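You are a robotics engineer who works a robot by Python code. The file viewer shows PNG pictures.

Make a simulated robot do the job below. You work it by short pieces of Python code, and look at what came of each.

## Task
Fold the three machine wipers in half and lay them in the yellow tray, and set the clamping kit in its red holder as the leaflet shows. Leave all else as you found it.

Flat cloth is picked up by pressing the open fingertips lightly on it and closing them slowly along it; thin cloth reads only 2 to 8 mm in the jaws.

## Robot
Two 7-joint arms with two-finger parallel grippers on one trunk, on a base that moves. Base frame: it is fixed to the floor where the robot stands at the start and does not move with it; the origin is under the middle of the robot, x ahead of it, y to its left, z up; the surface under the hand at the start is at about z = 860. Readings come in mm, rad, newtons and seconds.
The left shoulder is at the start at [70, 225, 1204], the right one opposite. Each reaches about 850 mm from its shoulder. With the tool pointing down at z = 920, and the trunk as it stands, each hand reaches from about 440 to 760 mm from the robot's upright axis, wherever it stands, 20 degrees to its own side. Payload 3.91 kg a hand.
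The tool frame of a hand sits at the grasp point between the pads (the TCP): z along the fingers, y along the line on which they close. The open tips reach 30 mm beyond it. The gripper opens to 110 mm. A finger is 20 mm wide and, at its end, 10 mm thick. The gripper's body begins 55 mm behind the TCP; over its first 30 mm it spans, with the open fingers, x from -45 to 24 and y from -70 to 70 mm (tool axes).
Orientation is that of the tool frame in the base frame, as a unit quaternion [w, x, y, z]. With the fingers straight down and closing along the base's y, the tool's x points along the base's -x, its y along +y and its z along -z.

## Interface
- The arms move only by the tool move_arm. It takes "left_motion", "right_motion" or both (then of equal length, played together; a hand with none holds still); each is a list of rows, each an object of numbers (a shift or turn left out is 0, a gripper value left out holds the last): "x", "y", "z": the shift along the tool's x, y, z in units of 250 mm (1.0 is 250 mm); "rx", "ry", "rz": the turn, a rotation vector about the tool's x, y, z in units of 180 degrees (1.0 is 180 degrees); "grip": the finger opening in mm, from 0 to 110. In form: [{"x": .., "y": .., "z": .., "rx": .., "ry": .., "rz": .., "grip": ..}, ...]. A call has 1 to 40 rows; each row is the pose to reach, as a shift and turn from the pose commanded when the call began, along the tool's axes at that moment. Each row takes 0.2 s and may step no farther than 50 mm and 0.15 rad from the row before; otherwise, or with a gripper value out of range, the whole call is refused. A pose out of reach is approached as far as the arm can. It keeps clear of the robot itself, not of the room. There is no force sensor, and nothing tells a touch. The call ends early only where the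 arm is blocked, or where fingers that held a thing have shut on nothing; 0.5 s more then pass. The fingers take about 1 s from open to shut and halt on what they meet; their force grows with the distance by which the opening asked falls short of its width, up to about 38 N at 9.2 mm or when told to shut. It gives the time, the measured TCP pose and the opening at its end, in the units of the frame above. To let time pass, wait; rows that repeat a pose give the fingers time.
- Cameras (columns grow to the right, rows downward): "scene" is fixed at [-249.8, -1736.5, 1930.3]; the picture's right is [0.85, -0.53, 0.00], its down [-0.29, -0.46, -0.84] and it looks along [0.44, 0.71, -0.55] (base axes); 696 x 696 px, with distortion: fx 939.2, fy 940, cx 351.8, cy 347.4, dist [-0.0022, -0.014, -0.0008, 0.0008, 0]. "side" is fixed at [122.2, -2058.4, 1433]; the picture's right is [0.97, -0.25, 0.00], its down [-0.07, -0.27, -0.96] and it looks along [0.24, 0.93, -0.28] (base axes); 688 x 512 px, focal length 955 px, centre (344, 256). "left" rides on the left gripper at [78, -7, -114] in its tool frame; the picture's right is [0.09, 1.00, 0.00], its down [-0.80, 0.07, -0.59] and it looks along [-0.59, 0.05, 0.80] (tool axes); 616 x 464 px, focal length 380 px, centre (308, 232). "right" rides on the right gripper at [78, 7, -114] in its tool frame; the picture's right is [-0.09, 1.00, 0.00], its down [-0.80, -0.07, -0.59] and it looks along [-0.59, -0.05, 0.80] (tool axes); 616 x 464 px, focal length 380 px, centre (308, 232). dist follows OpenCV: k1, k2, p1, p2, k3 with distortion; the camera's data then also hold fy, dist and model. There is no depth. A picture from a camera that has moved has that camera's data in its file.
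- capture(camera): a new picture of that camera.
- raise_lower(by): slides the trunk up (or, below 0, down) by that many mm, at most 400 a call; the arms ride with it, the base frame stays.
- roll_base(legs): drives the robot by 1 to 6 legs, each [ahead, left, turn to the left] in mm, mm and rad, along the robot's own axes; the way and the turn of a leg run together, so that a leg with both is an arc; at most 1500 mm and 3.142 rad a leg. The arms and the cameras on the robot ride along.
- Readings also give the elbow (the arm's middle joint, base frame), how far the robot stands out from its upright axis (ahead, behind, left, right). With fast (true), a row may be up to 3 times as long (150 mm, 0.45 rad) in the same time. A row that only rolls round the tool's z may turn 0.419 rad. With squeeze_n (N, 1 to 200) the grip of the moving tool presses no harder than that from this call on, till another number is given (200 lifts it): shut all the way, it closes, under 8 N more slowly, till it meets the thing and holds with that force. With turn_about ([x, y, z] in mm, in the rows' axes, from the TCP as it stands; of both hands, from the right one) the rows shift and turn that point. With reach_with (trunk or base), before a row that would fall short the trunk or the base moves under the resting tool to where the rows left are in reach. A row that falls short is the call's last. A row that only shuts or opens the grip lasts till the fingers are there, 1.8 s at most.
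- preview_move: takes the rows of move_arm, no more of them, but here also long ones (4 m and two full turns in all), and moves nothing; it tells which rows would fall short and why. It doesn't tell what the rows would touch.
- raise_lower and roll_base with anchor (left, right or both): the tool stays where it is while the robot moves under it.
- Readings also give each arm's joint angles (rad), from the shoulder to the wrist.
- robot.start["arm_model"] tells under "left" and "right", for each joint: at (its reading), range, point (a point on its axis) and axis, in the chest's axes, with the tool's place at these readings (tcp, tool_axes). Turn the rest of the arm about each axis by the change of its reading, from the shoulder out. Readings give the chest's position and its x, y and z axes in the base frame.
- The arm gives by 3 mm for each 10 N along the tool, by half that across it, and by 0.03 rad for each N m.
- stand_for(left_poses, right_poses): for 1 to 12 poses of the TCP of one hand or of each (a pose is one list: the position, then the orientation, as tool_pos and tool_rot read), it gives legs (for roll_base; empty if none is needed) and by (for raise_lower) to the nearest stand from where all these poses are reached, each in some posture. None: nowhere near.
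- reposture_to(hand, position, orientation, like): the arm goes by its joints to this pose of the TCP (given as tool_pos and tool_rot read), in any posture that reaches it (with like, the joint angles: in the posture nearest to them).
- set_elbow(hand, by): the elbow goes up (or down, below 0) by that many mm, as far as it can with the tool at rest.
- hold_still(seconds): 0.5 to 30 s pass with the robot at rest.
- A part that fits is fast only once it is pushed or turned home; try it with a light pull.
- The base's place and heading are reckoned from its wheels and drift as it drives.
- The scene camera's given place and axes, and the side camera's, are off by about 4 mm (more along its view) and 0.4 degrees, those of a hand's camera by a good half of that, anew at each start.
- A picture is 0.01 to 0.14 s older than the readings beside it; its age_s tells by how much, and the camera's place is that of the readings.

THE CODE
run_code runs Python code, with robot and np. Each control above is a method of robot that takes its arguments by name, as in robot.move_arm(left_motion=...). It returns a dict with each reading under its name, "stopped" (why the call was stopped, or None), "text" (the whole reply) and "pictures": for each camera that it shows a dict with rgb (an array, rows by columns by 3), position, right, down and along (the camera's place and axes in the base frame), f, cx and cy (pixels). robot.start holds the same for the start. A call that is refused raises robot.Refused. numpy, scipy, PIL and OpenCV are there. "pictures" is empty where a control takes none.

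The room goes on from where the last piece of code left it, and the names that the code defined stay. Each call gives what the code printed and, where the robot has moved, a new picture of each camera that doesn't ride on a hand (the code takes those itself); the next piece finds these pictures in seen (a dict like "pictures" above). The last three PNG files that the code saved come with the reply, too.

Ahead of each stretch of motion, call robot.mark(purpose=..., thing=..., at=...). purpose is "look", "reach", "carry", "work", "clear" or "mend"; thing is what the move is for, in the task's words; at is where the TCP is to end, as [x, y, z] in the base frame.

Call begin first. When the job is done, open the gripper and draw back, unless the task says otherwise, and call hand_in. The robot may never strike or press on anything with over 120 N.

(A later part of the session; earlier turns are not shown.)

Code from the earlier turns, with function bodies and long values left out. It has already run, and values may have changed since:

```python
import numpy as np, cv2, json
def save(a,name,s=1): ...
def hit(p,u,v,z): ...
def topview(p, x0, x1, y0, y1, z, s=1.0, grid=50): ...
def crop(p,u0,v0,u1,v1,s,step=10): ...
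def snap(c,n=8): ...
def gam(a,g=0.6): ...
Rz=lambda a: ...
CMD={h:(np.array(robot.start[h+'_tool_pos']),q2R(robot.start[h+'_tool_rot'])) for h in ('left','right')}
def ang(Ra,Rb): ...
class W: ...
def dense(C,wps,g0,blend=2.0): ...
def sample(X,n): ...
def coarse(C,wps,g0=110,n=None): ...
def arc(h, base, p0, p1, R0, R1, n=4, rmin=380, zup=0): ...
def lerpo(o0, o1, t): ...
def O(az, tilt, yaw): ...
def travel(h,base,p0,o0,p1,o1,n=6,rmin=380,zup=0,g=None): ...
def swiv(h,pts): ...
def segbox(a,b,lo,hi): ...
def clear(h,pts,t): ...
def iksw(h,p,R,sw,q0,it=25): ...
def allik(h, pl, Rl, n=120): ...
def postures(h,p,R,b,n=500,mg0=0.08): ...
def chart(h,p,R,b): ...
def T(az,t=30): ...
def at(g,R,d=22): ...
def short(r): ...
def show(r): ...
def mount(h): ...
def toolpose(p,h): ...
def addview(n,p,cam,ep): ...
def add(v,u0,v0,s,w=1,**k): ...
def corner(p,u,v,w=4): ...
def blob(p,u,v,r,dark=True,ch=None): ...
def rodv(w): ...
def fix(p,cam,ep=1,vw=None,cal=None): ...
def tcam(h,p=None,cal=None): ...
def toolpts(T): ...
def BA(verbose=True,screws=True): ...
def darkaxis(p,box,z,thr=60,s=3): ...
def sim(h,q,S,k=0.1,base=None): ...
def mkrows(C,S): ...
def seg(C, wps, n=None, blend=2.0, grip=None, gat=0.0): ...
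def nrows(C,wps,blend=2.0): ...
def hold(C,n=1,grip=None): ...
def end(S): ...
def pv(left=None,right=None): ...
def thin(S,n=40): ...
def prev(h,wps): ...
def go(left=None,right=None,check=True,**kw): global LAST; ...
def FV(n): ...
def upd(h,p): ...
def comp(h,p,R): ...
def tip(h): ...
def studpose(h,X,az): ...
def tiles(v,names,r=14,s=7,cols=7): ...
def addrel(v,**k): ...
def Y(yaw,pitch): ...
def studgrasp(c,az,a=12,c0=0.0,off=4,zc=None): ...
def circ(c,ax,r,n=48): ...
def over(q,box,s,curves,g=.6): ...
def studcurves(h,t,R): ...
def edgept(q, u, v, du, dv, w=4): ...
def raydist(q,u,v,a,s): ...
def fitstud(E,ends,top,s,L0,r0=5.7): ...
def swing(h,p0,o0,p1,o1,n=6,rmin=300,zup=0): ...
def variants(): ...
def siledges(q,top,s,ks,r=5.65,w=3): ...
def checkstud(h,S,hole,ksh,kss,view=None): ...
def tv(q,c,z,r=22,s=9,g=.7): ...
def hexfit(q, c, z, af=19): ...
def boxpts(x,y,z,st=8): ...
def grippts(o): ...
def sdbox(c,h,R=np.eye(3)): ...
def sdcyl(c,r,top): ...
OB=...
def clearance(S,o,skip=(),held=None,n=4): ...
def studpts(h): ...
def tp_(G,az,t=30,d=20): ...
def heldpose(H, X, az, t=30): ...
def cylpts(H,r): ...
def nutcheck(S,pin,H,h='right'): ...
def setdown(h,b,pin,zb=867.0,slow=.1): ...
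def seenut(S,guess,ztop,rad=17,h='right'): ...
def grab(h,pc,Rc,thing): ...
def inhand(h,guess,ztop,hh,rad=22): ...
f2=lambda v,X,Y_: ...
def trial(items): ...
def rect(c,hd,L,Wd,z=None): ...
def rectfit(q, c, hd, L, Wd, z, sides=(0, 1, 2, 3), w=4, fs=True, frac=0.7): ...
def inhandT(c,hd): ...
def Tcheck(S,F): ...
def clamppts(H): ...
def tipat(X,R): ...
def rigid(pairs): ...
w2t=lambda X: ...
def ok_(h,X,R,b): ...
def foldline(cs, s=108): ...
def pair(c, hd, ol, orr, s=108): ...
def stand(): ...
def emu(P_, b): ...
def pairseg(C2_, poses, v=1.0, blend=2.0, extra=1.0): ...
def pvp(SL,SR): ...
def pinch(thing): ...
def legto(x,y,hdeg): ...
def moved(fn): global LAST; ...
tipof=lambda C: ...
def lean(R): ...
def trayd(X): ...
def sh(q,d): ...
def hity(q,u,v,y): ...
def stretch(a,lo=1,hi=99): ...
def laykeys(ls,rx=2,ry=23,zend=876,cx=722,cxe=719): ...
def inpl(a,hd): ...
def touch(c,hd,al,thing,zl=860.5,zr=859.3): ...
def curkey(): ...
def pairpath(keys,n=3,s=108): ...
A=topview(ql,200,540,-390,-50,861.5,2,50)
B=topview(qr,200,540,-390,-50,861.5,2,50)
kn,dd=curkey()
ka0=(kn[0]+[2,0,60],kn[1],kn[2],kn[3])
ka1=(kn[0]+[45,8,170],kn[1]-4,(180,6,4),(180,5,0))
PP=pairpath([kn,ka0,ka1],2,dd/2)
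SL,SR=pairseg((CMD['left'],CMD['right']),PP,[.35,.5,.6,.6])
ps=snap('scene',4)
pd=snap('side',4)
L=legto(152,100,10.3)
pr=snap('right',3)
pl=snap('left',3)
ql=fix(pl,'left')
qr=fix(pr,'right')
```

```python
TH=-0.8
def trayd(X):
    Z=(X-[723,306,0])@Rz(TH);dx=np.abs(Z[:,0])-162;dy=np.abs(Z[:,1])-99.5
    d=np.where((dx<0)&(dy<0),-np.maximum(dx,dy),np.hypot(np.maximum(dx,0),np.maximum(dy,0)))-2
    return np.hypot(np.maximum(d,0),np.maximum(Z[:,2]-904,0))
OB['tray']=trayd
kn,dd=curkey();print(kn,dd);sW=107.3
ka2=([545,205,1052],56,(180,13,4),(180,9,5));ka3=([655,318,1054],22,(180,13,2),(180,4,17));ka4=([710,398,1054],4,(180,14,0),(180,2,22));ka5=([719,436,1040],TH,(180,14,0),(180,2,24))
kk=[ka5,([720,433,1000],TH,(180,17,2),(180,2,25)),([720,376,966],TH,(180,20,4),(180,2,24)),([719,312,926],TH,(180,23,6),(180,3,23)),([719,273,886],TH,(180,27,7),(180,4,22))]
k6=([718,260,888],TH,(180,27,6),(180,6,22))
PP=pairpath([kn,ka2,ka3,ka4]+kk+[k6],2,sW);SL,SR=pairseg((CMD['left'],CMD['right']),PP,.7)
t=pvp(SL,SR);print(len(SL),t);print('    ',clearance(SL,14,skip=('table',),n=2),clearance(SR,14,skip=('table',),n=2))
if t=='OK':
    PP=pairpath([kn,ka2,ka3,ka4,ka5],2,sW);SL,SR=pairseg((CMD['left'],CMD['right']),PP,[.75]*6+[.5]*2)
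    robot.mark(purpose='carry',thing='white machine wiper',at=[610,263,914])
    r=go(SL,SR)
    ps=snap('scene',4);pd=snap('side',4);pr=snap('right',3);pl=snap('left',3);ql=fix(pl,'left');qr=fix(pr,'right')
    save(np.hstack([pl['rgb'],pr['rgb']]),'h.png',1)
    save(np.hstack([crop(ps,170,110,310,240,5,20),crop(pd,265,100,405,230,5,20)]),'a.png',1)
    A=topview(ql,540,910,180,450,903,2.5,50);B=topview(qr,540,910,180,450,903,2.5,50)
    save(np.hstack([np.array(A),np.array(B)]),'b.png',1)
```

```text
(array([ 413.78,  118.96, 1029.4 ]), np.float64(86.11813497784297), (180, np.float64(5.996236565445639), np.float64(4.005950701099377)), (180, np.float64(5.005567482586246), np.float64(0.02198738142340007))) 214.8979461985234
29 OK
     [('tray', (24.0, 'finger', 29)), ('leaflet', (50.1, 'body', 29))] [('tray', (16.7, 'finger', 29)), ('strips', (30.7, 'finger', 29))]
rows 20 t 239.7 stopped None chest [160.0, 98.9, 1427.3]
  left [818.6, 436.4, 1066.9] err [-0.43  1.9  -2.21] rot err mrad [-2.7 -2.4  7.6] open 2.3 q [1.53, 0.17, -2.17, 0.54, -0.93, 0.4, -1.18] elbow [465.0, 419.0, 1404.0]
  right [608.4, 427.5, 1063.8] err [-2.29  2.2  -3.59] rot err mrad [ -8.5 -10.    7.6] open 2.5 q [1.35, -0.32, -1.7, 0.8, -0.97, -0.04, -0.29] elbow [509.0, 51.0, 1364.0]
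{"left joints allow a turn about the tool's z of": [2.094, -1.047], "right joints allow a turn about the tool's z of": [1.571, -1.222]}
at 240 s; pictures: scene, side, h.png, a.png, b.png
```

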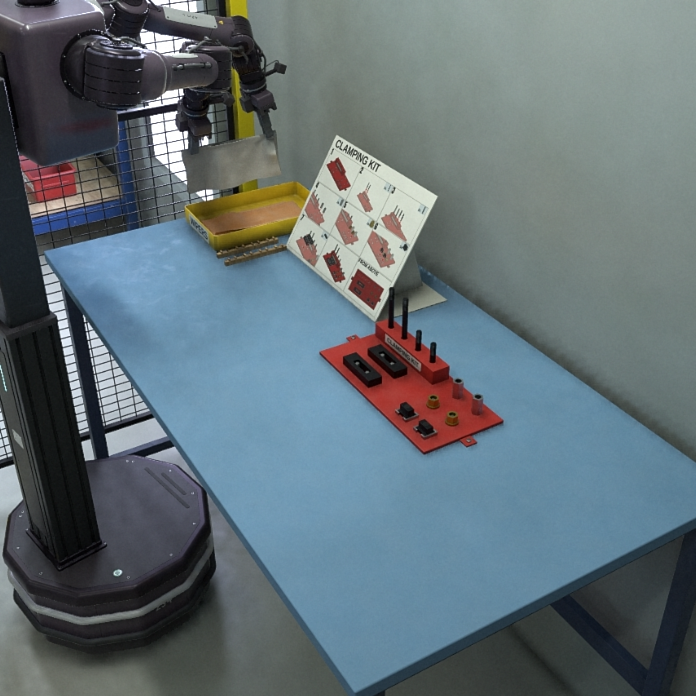

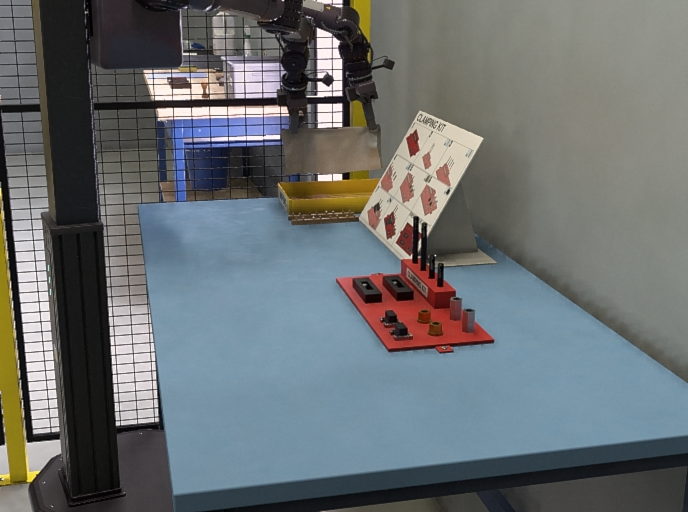

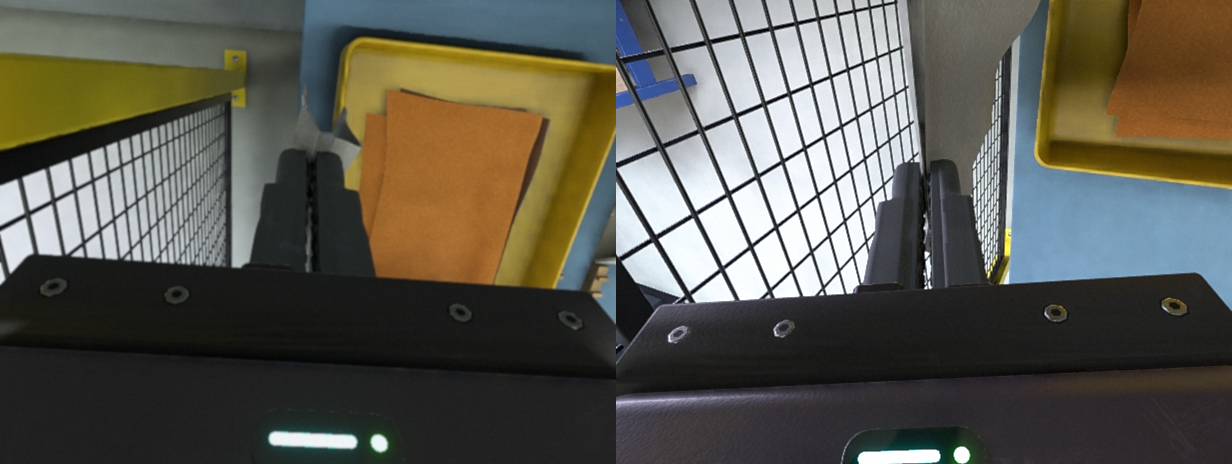

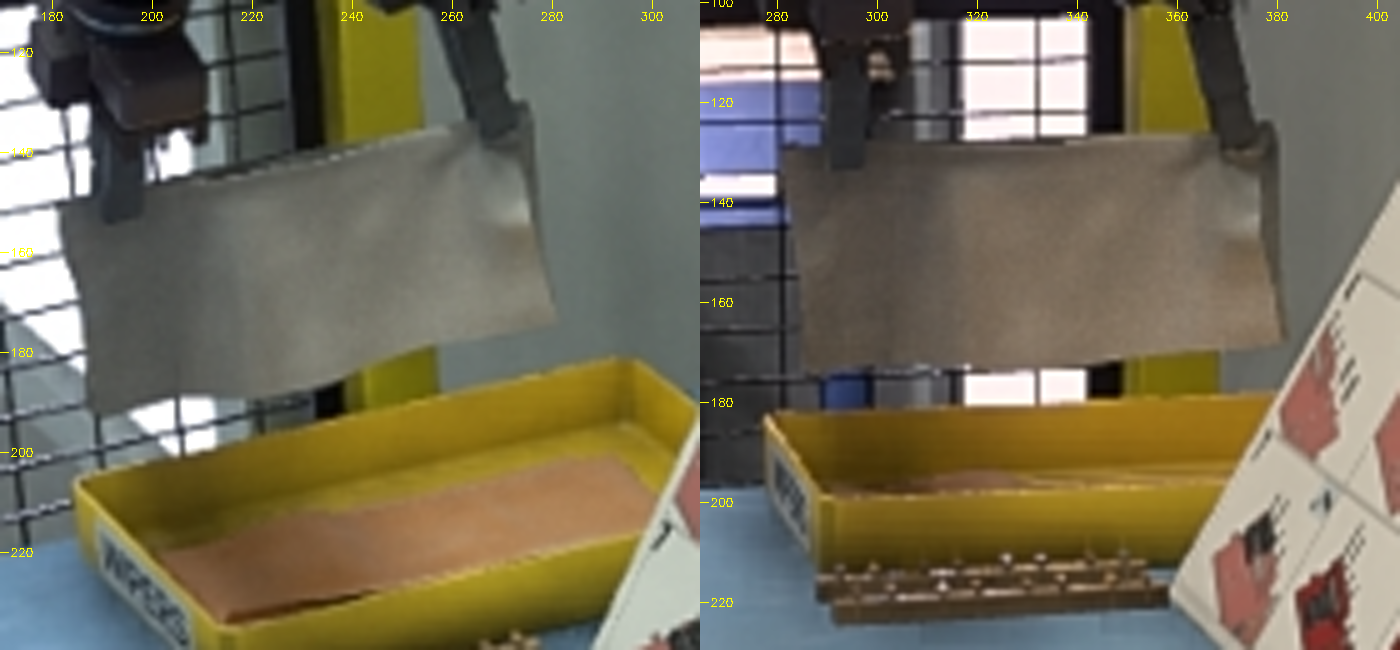

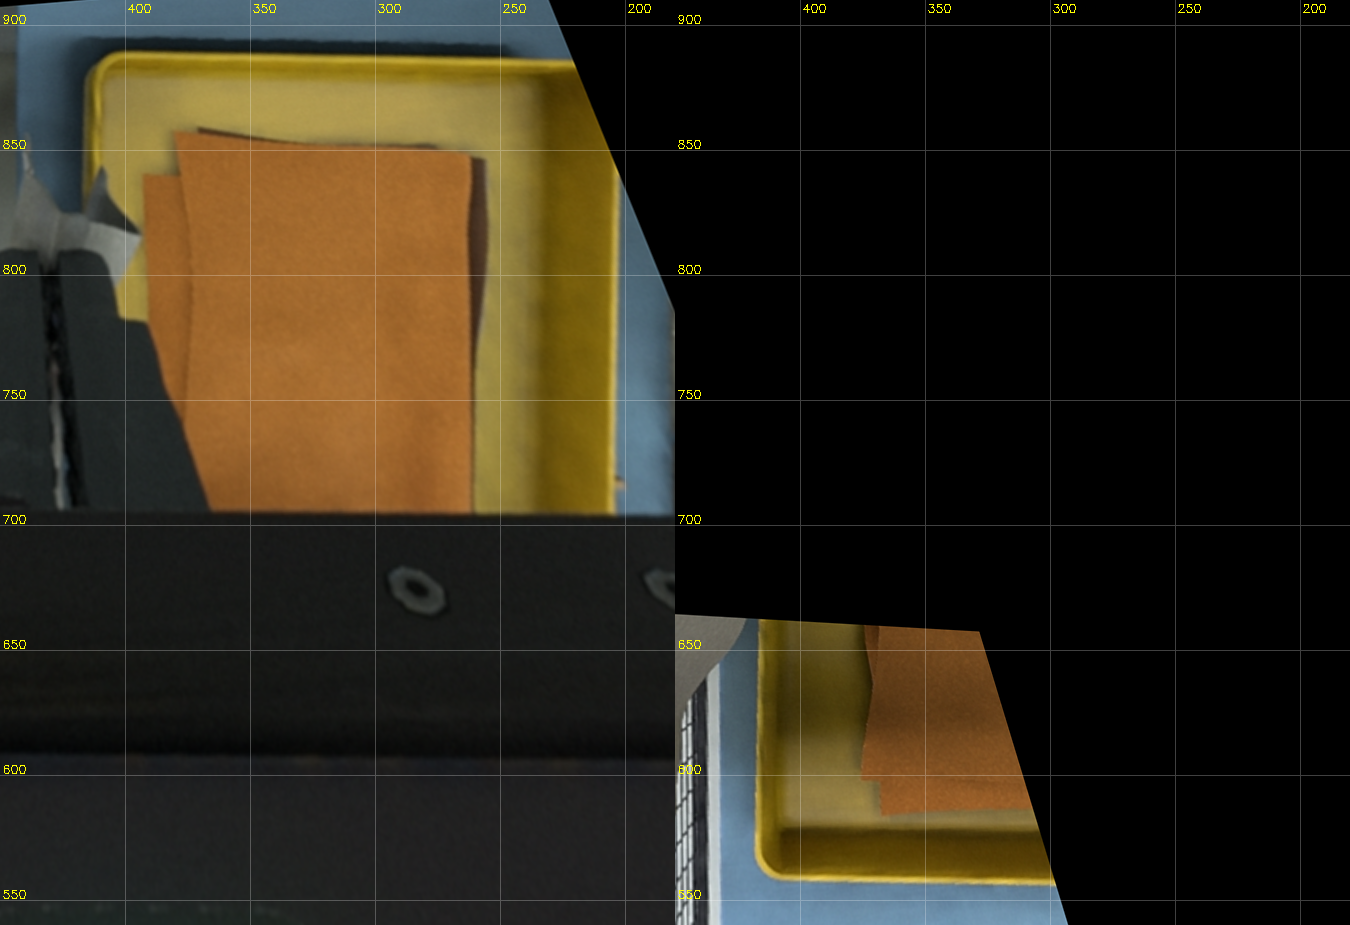

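```python
print(hit(ql,345,106,932).round(),hit(ql,305,88,930).round(),hit(qr,424,0,922).round(),hit(qr,396,50,922).round(),hit(qr,376,110,922).round())
for yy in (446,442):
    kk=[ka5,([719,yy,1022],TH,(180,15,1),(180,2,26)),([720,yy-6,996],TH,(180,17,2),(180,2,26)),([720,376,962],TH,(180,20,4),(180,2,24)),([719,312,924],TH,(180,23,6),(180,3,23)),([719,273,887],TH,(180,27,7),(180,4,22))]
    k6=([718,260,889],TH,(180,27,6),(180,6,22));k7=([714,259,916],TH,(180,26,4),(180,9,23));k8=([690,270,1005],TH+4,(180,23,3),(180,14,16))
    PP=pairpath(kk+[k6,k7,k8],2,sW);SL,SR=pairseg((CMD['left'],CMD['right']),PP,.45,blend=1.5)
    t=pvp(SL,SR);print(yy,len(SL),t)
```

```text
[846. 412. 932.] [855. 439. 930.] [664. 418. 922.] [639. 433. 922.] [604. 444. 922.]
446 21 OK
442 21 OK
at 240 s; pictures: scene, side
```

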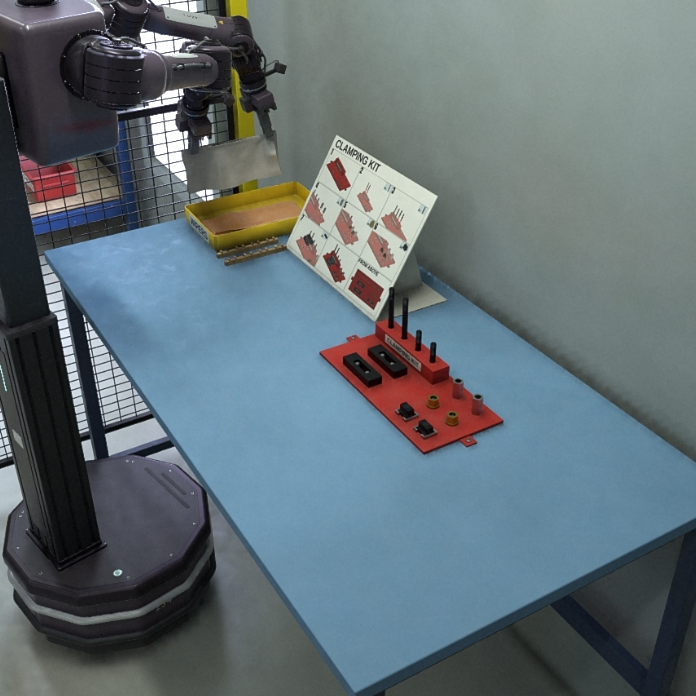

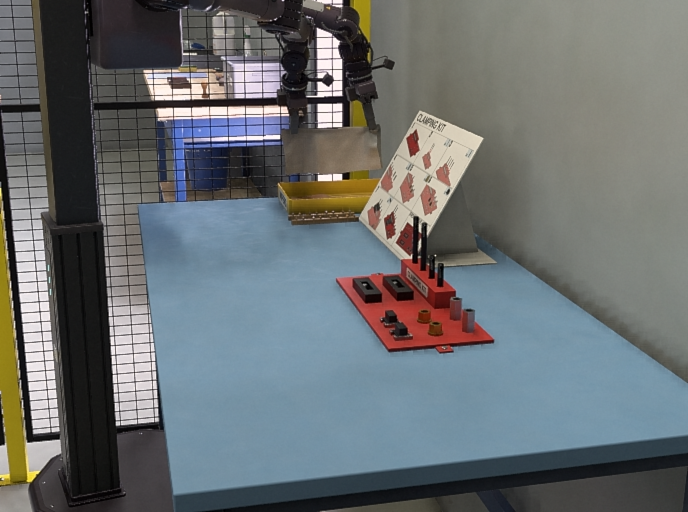

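```python
kk=[ka5,([719,447,1024],TH,(180,15,1),(180,2,26)),([720,443,992],TH,(180,17,2),(180,2,26)),([720,376,960],TH,(180,20,4),(180,2,24)),([719,312,923],TH,(180,23,6),(180,3,23)),([719,271,887],TH,(180,27,7),(180,4,22))]
PP=pairpath(kk,2,sW);SL,SR=pairseg((CMD['left'],CMD['right']),PP,[.35]*4+[.45]*4+[.35]*2,blend=1.3)
print(np.array([tipof(a) for a in SR]).round()[:6])
robot.mark(purpose='carry',thing='white machine wiper',at=end(SR)[0].round().tolist())
r=go(SL,SR)
ps=snap('scene',4);pr=snap('right',3);pl=snap('left',3);ql=fix(pl,'left');qr=fix(pr,'right')
save(np.hstack([pl['rgb'],pr['rgb']]),'h.png',1)
A=topview(ql,540,910,180,430,874,2.5,50);B=topview(qr,540,910,180,430,874,2.5,50)
save(np.hstack([np.array(A),np.array(B)]),'b.png',1)
save(gam(crop(ps,170,160,340,270,6,20)),'a.png',1)
```

```text
[[ 612.  441. 1036.]
 [ 612.  447. 1023.]
 [ 612.  447. 1008.]
 [ 613.  443.  994.]
 [ 613.  429.  984.]
 [ 613.  411.  976.]]
NOT MOVED: right hand would fall short: row 3, 4 (row 3: the arm would meet the robot's body; short by 12.0 mm and 0.0 rad; another posture of the arm reaches the last pose; with reach_with the robot looks for a place from which the rows are in reach)
at 240 s; pictures: scene, side, h.png, b.png, a.png
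```

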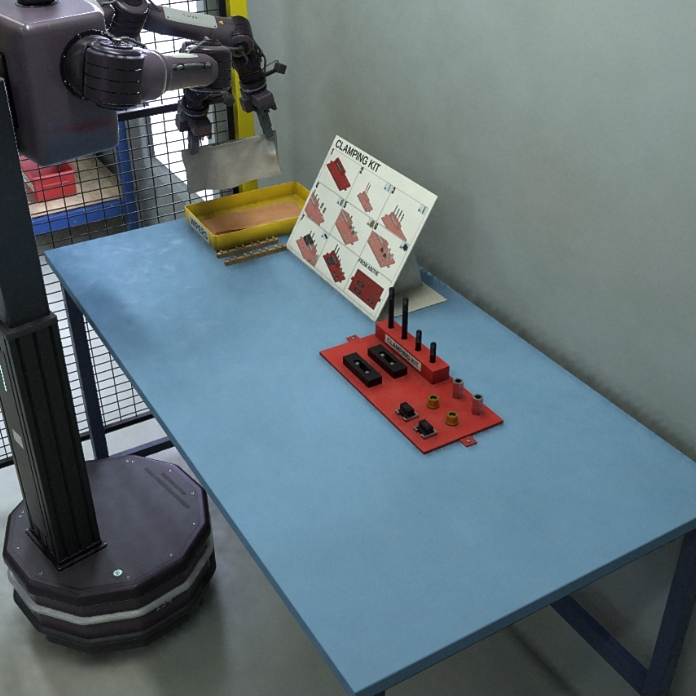

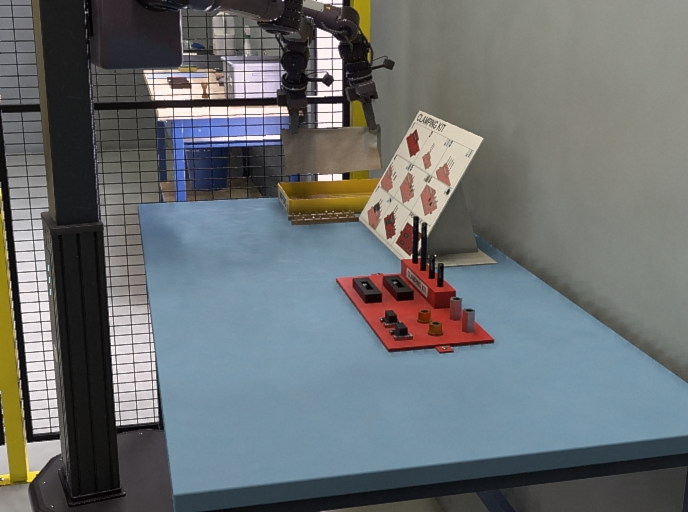

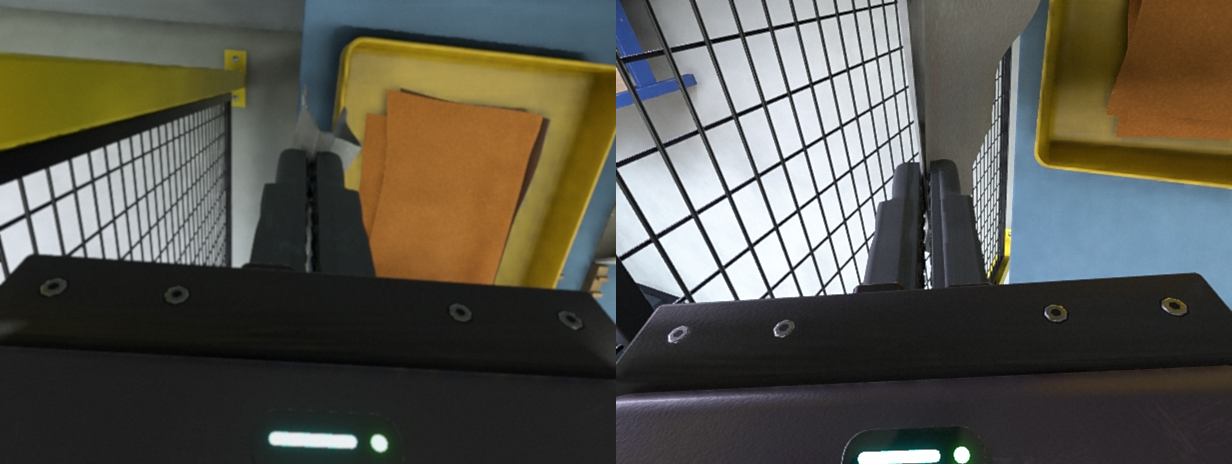

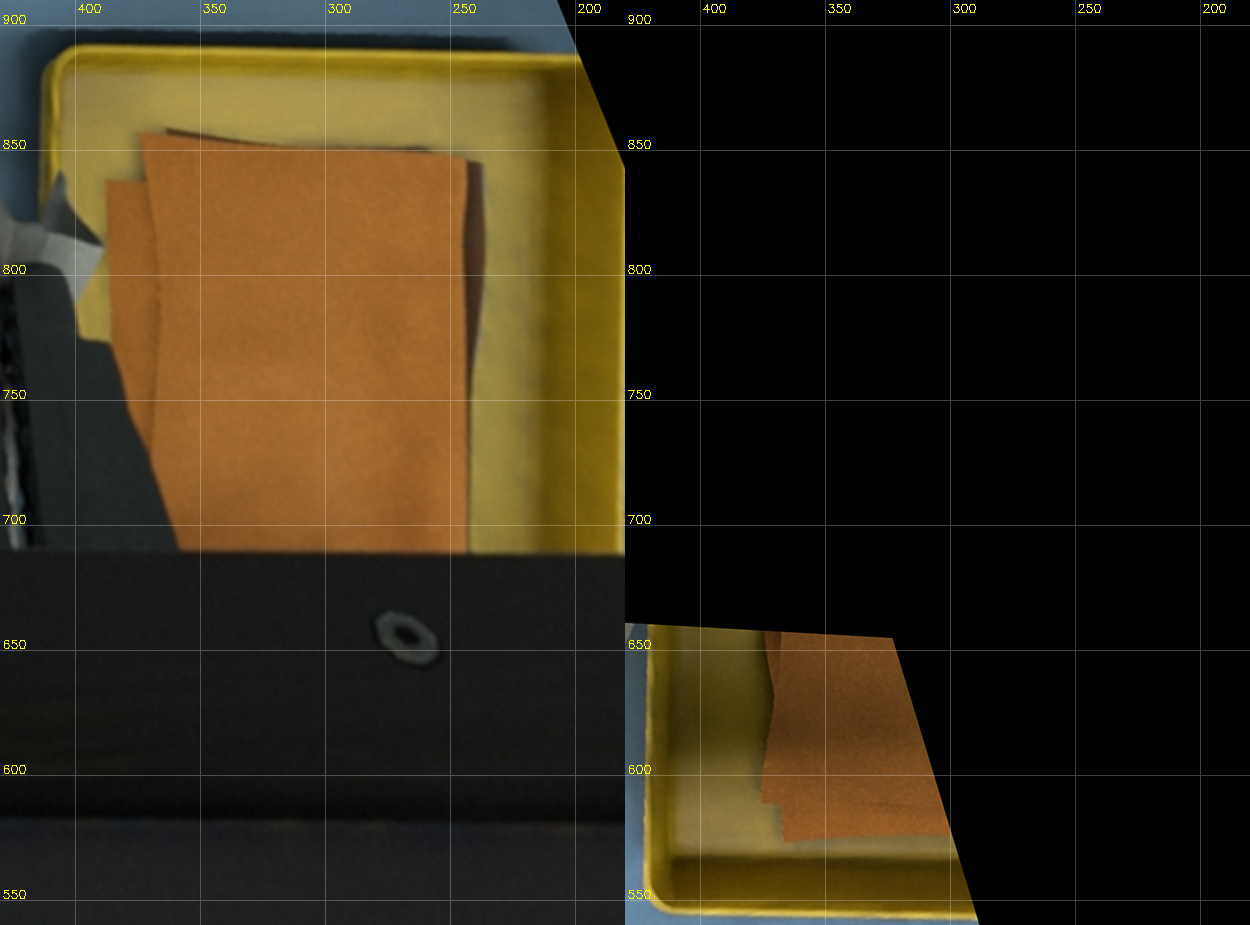

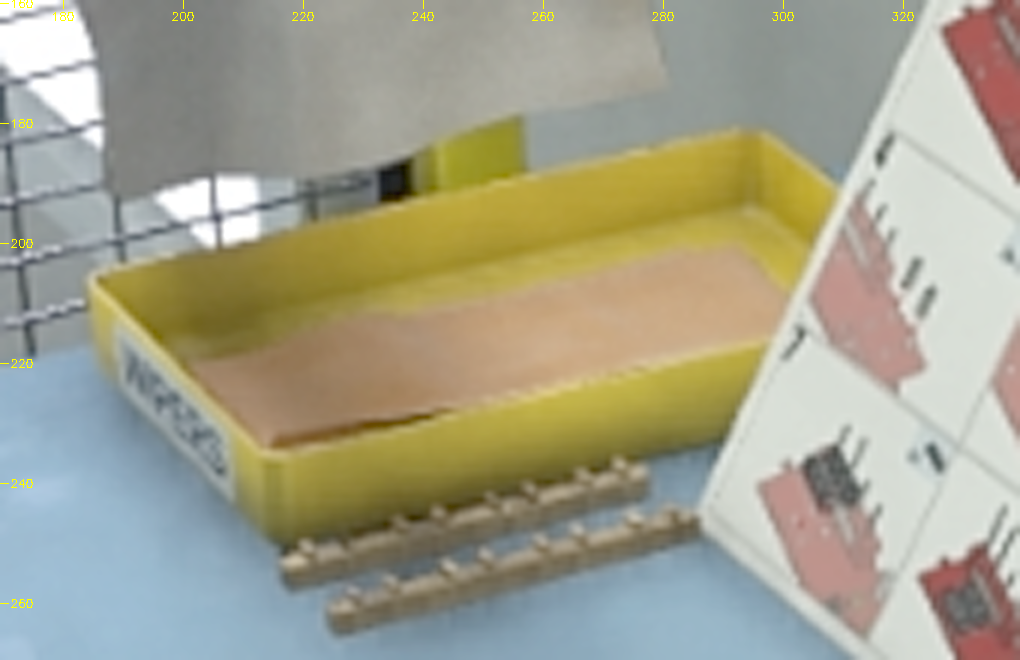

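```python
ok=None
for yy,hh,ry in [(446,1.5,27),(445,2.2,28),(443,2.5,28)]:
    kk=[ka5,([720,yy,1024],hh,(180,15,1),(180,2,ry)),([720,yy-6,994],hh,(180,17,2),(180,2,ry)),([720,376,960],0,(180,20,4),(180,2,25)),([719,312,923],TH,(180,23,6),(180,3,23)),([719,271,887],TH,(180,27,7),(180,4,22))]
    PP=pairpath(kk,2,sW);SL,SR=pairseg((CMD['left'],CMD['right']),PP,[.35]*4+[.45]*4+[.35]*2,blend=1.3)
    t=pv(SL,SR);print(yy,t[:150])
    if t=='OK': ok=1;break
if ok:
    robot.mark(purpose='carry',thing='white machine wiper',at=end(SR)[0].round().tolist())
    r=go(SL,SR)
    ps=snap('scene',4);pr=snap('right',3);pl=snap('left',3);ql=fix(pl,'left');qr=fix(pr,'right')
    save(np.hstack([pl['rgb'],pr['rgb']]),'h.png',1)
    A=topview(ql,540,910,180,430,874,2.5,50);B=topview(qr,540,910,180,430,874,2.5,50)
    save(np.hstack([np.array(A),np.array(B)]),'b.png',1)
    save(gam(crop(ps,170,160,340,270,6,20)),'a.png',1)
```

```text
446 OK
rows 16 t 244.8 stopped None chest [159.6, 96.8, 1425.7]
  left [812.7, 264.4, 910.2] err [-0.   -1.58 -3.31] rot err mrad [0.8 1.7 4. ] open 2.3 q [1.03, -0.17, -1.47, 0.23, -0.58, -0.42, -1.65] elbow [440.0, 309.0, 1278.0]
  right [608.4, 259.9, 911.8] err [-1.27 -1.37 -2.94] rot err mrad [-10.4  -8.1   3.9] open 2.5 q [1.13, 0.15, -1.86, 1.2, -0.69, -0.22, -0.43] elbow [532.0, -87.0, 1292.0]
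{"left joints allow a turn about the tool's z of": [1.396, -2.793], "right joints allow a turn about the tool's z of": [4.538, -3.142]}
at 245 s; pictures: scene, side, h.png, b.png, a.png
```

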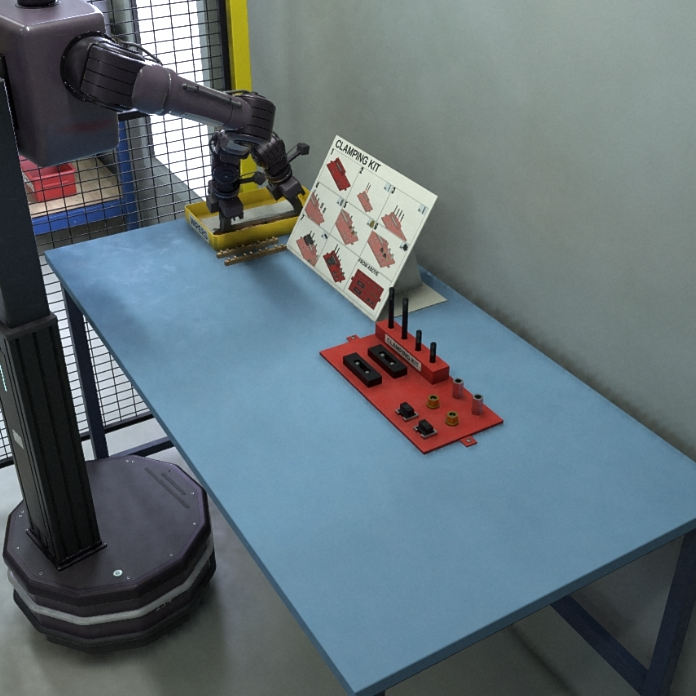

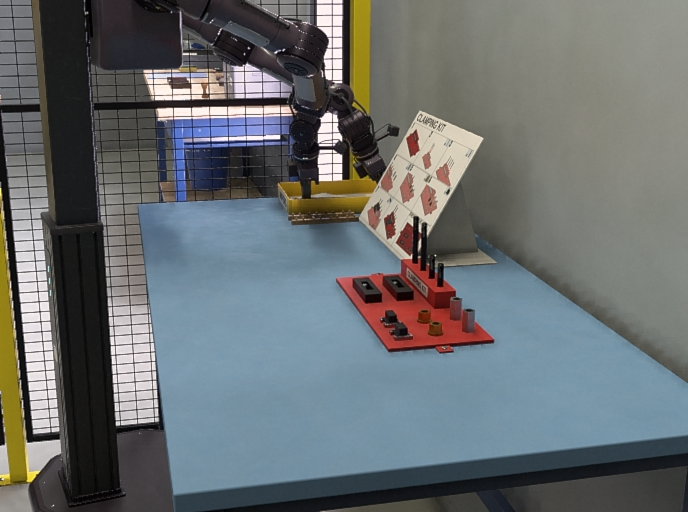

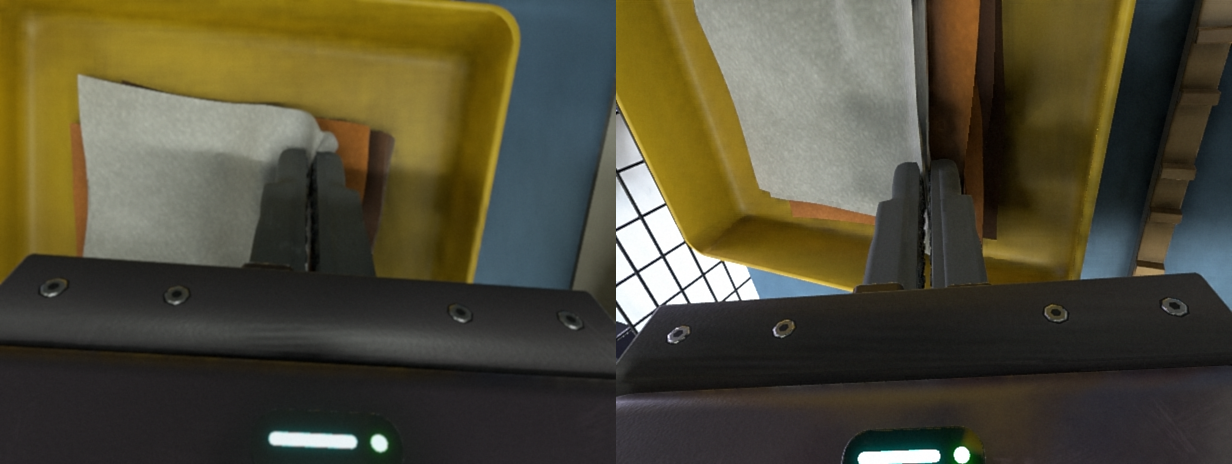

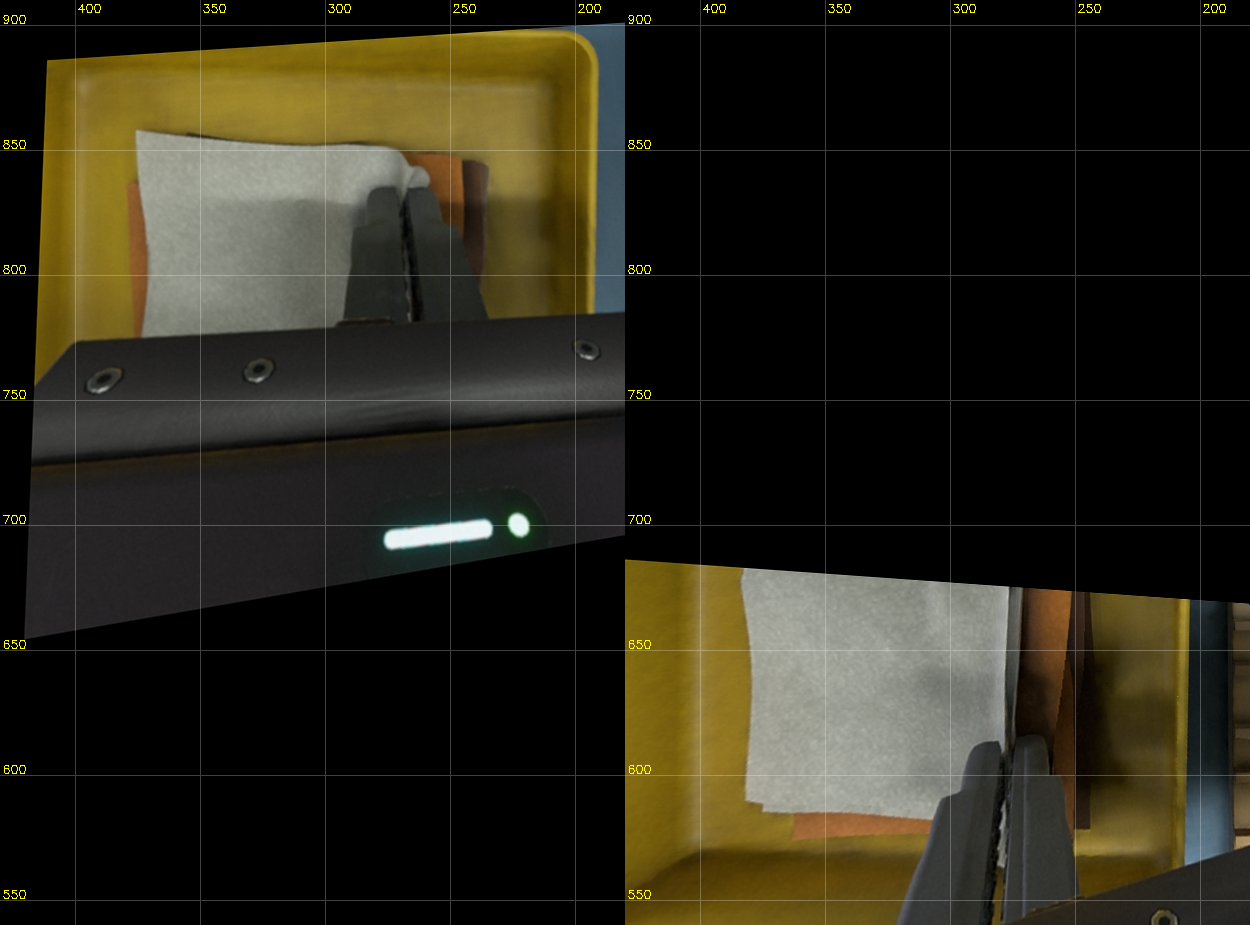

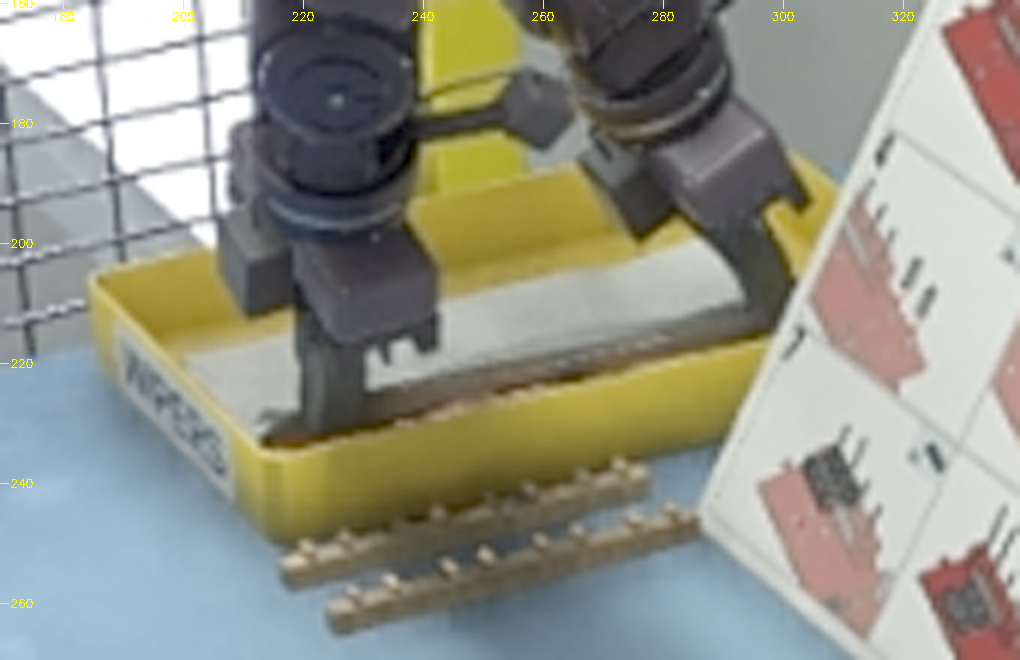

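```python
k5=kk[-1]
for l6,r6,y6 in [((28,5),(6,22),254),((28,4),(7,23),255),((28,4),(8,23),258)]:
    k6=([718,y6,888],TH,(180,*l6),(180,*r6));k7=([714,y6-1,916],TH,(180,27,4),(180,9,23));k8=([680,275,1010],TH+4,(180,22,3),(180,14,16))
    PP=pairpath([k5,k6,k7,k8],2,sW)
    SL,SR=pairseg((CMD['left'],CMD['right']),PP,[.25]*2+[.45]*2+[.9]*2,blend=1.0)
    SL=hold(CMD['left'],1,14)+SL;SR=hold(CMD['right'],1,14)+SR
    t=pv(SL,SR);print(y6,t[:150],clearance(SL,14,skip=('table',),n=2),clearance(SR,14,skip=('table',),n=2))
    if t=='OK': break
if t=='OK':
    robot.mark(purpose='clear',thing='white machine wiper',at=end(SR)[0].round().tolist())
    r=go(SL,SR)
    ps=snap('scene',6);pr=snap('right',4);pl=snap('left',4)
    ql=fix(pl,'left');qr=fix(pr,'right')
    save(np.hstack([pl['rgb'],pr['rgb']]),'h.png',1)
    save(gam(crop(ps,170,160,340,270,6,20)),'a.png',1)
    A=topview(ql,540,910,180,430,874,2.5,50);B=topview(qr,540,910,180,430,874,2.5,50)
    save(np.hstack([np.array(A),np.array(B)]),'b.png',1)
```

```text
254 OK [('tray', (20.9, 'finger', 3)), ('leaflet', (48.0, 'body', 4))] [('tray', (13.6, 'finger', 3)), ('strips', (28.5, 'finger', 3))]
rows 8 t 248.2 stopped None chest [159.5, 97.4, 1424.6]
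  left [773.8, 279.8, 1036.4] err [-2.1   0.34 -1.38] rot err mrad [-0.3 -1.2  5.2] open 14.2 q [1.11, 0.26, -1.23, 1.03, -1.1, -0.69, -1.25] elbow [430.0, 437.0, 1300.0]
  right [563.2, 261.5, 1035.4] err [-2.5   0.68 -2.56] rot err mrad [-9.4 -0.2  4. ] open 13.7 q [1.31, 0.17, -1.75, 1.64, -1.08, -0.53, -0.09] elbow [553.0, -88.0, 1345.0]
{"left joints allow a turn about the tool's z of": [2.618, -4.014], "right joints allow a turn about the tool's z of": [5.934, -3.491]}
at 248 s; pictures: scene, side, h.png, a.png, b.png
```

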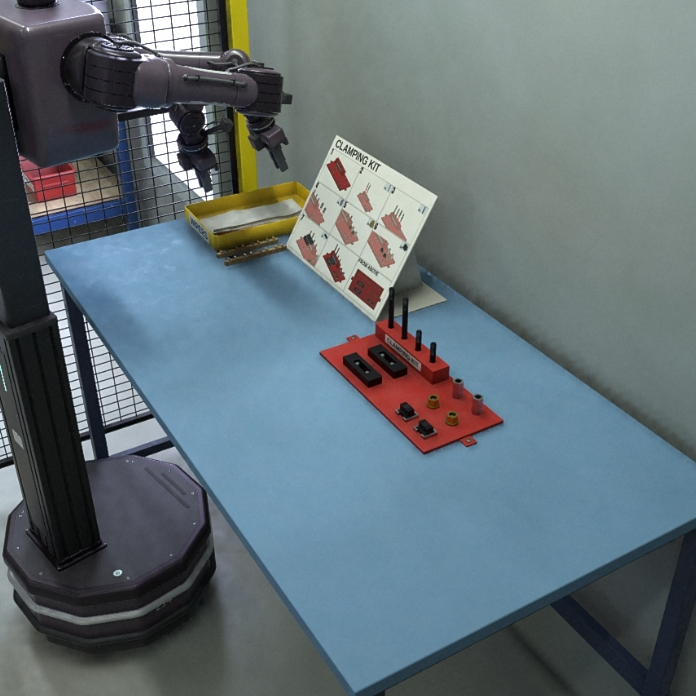

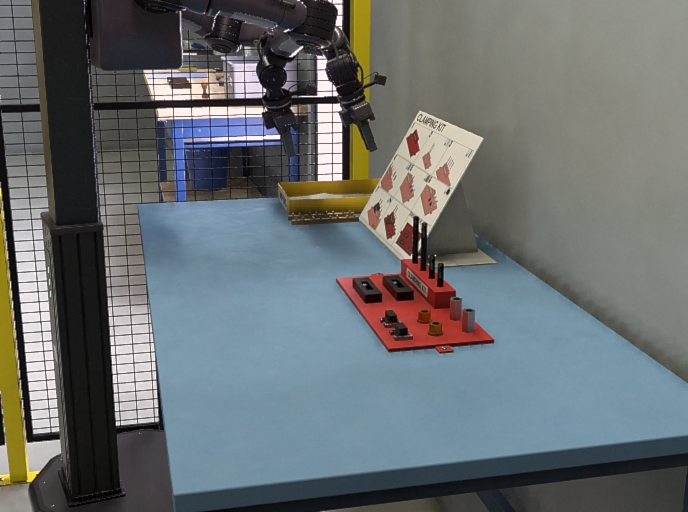

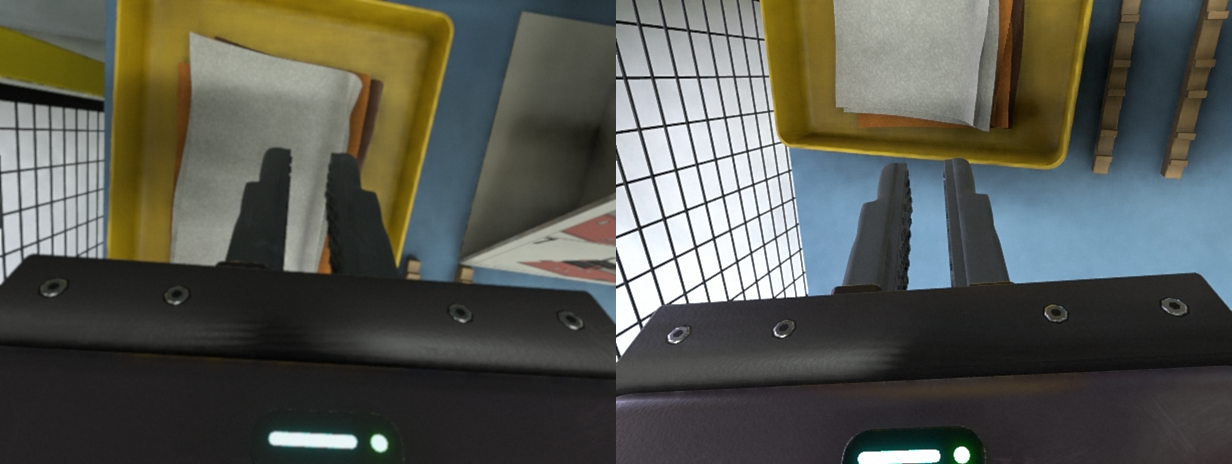

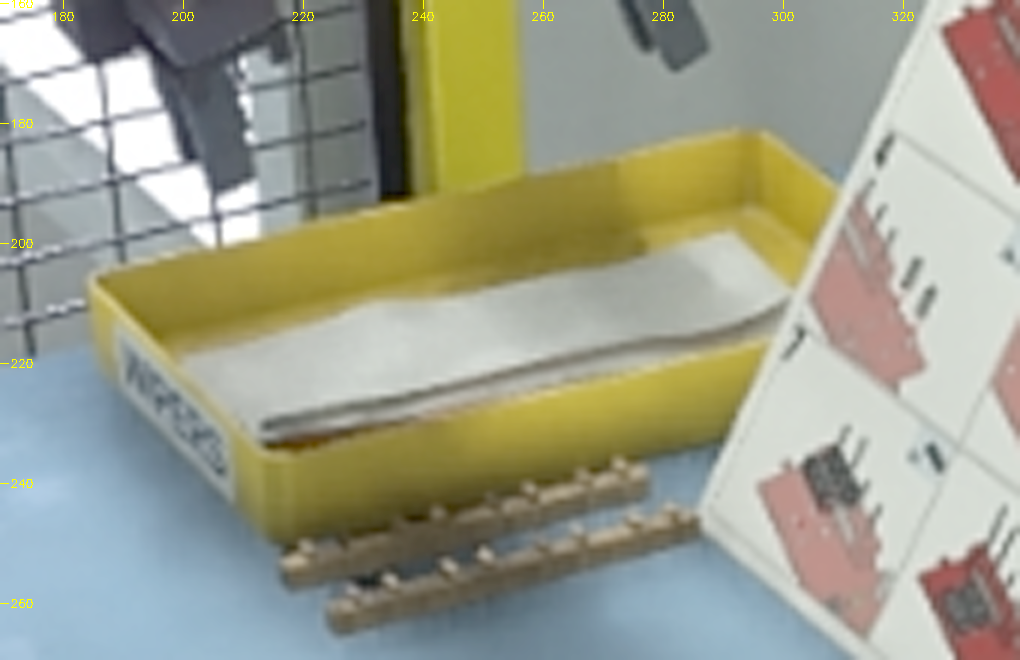

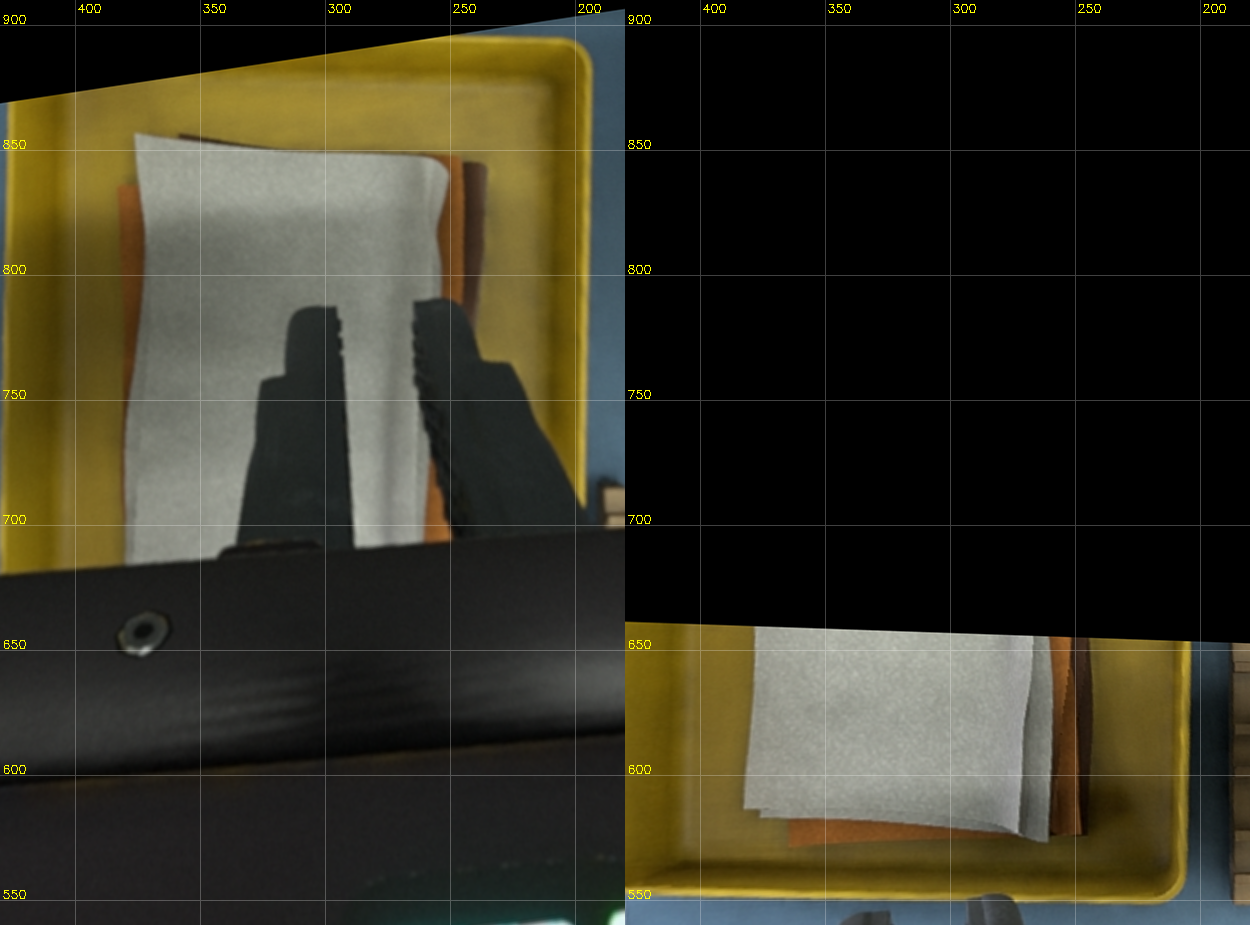

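```python
k9=([585,220,1035],38,(180,18,3),(180,13,10));k10=([470,150,1040],70,(180,10,3),(180,8,2))
PP=pairpath([k8,k9,k10],2,112)
SL,SR=pairseg((CMD['left'],CMD['right']),PP,1)
SL[0]=(*SL[0][:2],90);SR[0]=(*SR[0][:2],90)
print(clearance(SL,90,n=2),clearance(SR,90,n=2))
robot.mark(purpose='clear',thing='machine wipers in the yellow tray',at=end(SR)[0].round().tolist())
r=go(SL,SR)
ps=snap('scene',8);pd=snap('side',8);pl=snap('left',4)
save(gam(crop(ps,310,275,515,465,5,50),.8),'a.png',1)
save(gam(crop(pd,325,205,505,365,6,50),.8),'b.png',1)
save(np.hstack([np.array(crop(ps,175,165,325,275,5,50)),np.array(crop(pd,265,145,415,255,5,50))]),'c.png',1)
```

```text
[('leaflet', (87.4, 'finger', 1)), ('lstand', (103.8, 'finger', 1))] [('tray', (90.9, 'finger', 1)), ('strips', (114.9, 'finger', 1))]
rows 11 t 251.5 stopped None chest [157.9, 96.5, 1424.6]
  left [501.6, 253.4, 1068.7] err [-1.5  -0.28 -0.8 ] rot err mrad [-1.7 -0.   6.5] open 90.4 q [1.38, 0.56, -1.71, 2.08, -1.45, -0.45, 0.99] elbow [406.0, 519.0, 1371.0]
  right [427.4, 42.9, 1069.0] err [-0.12 -0.81 -0.69] rot err mrad [-4.9 -5.3  6.7] open 89.6 q [1.61, 0.46, -2.06, 2.43, -1.27, -0.46, -0.69] elbow [558.0, -175.0, 1427.0]
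{"left joints allow a turn about the tool's z of": [4.189, -1.92], "right joints allow a turn about the tool's z of": [3.665, -2.443]}
at 252 s; pictures: scene, side, a.png, b.png, c.png
```

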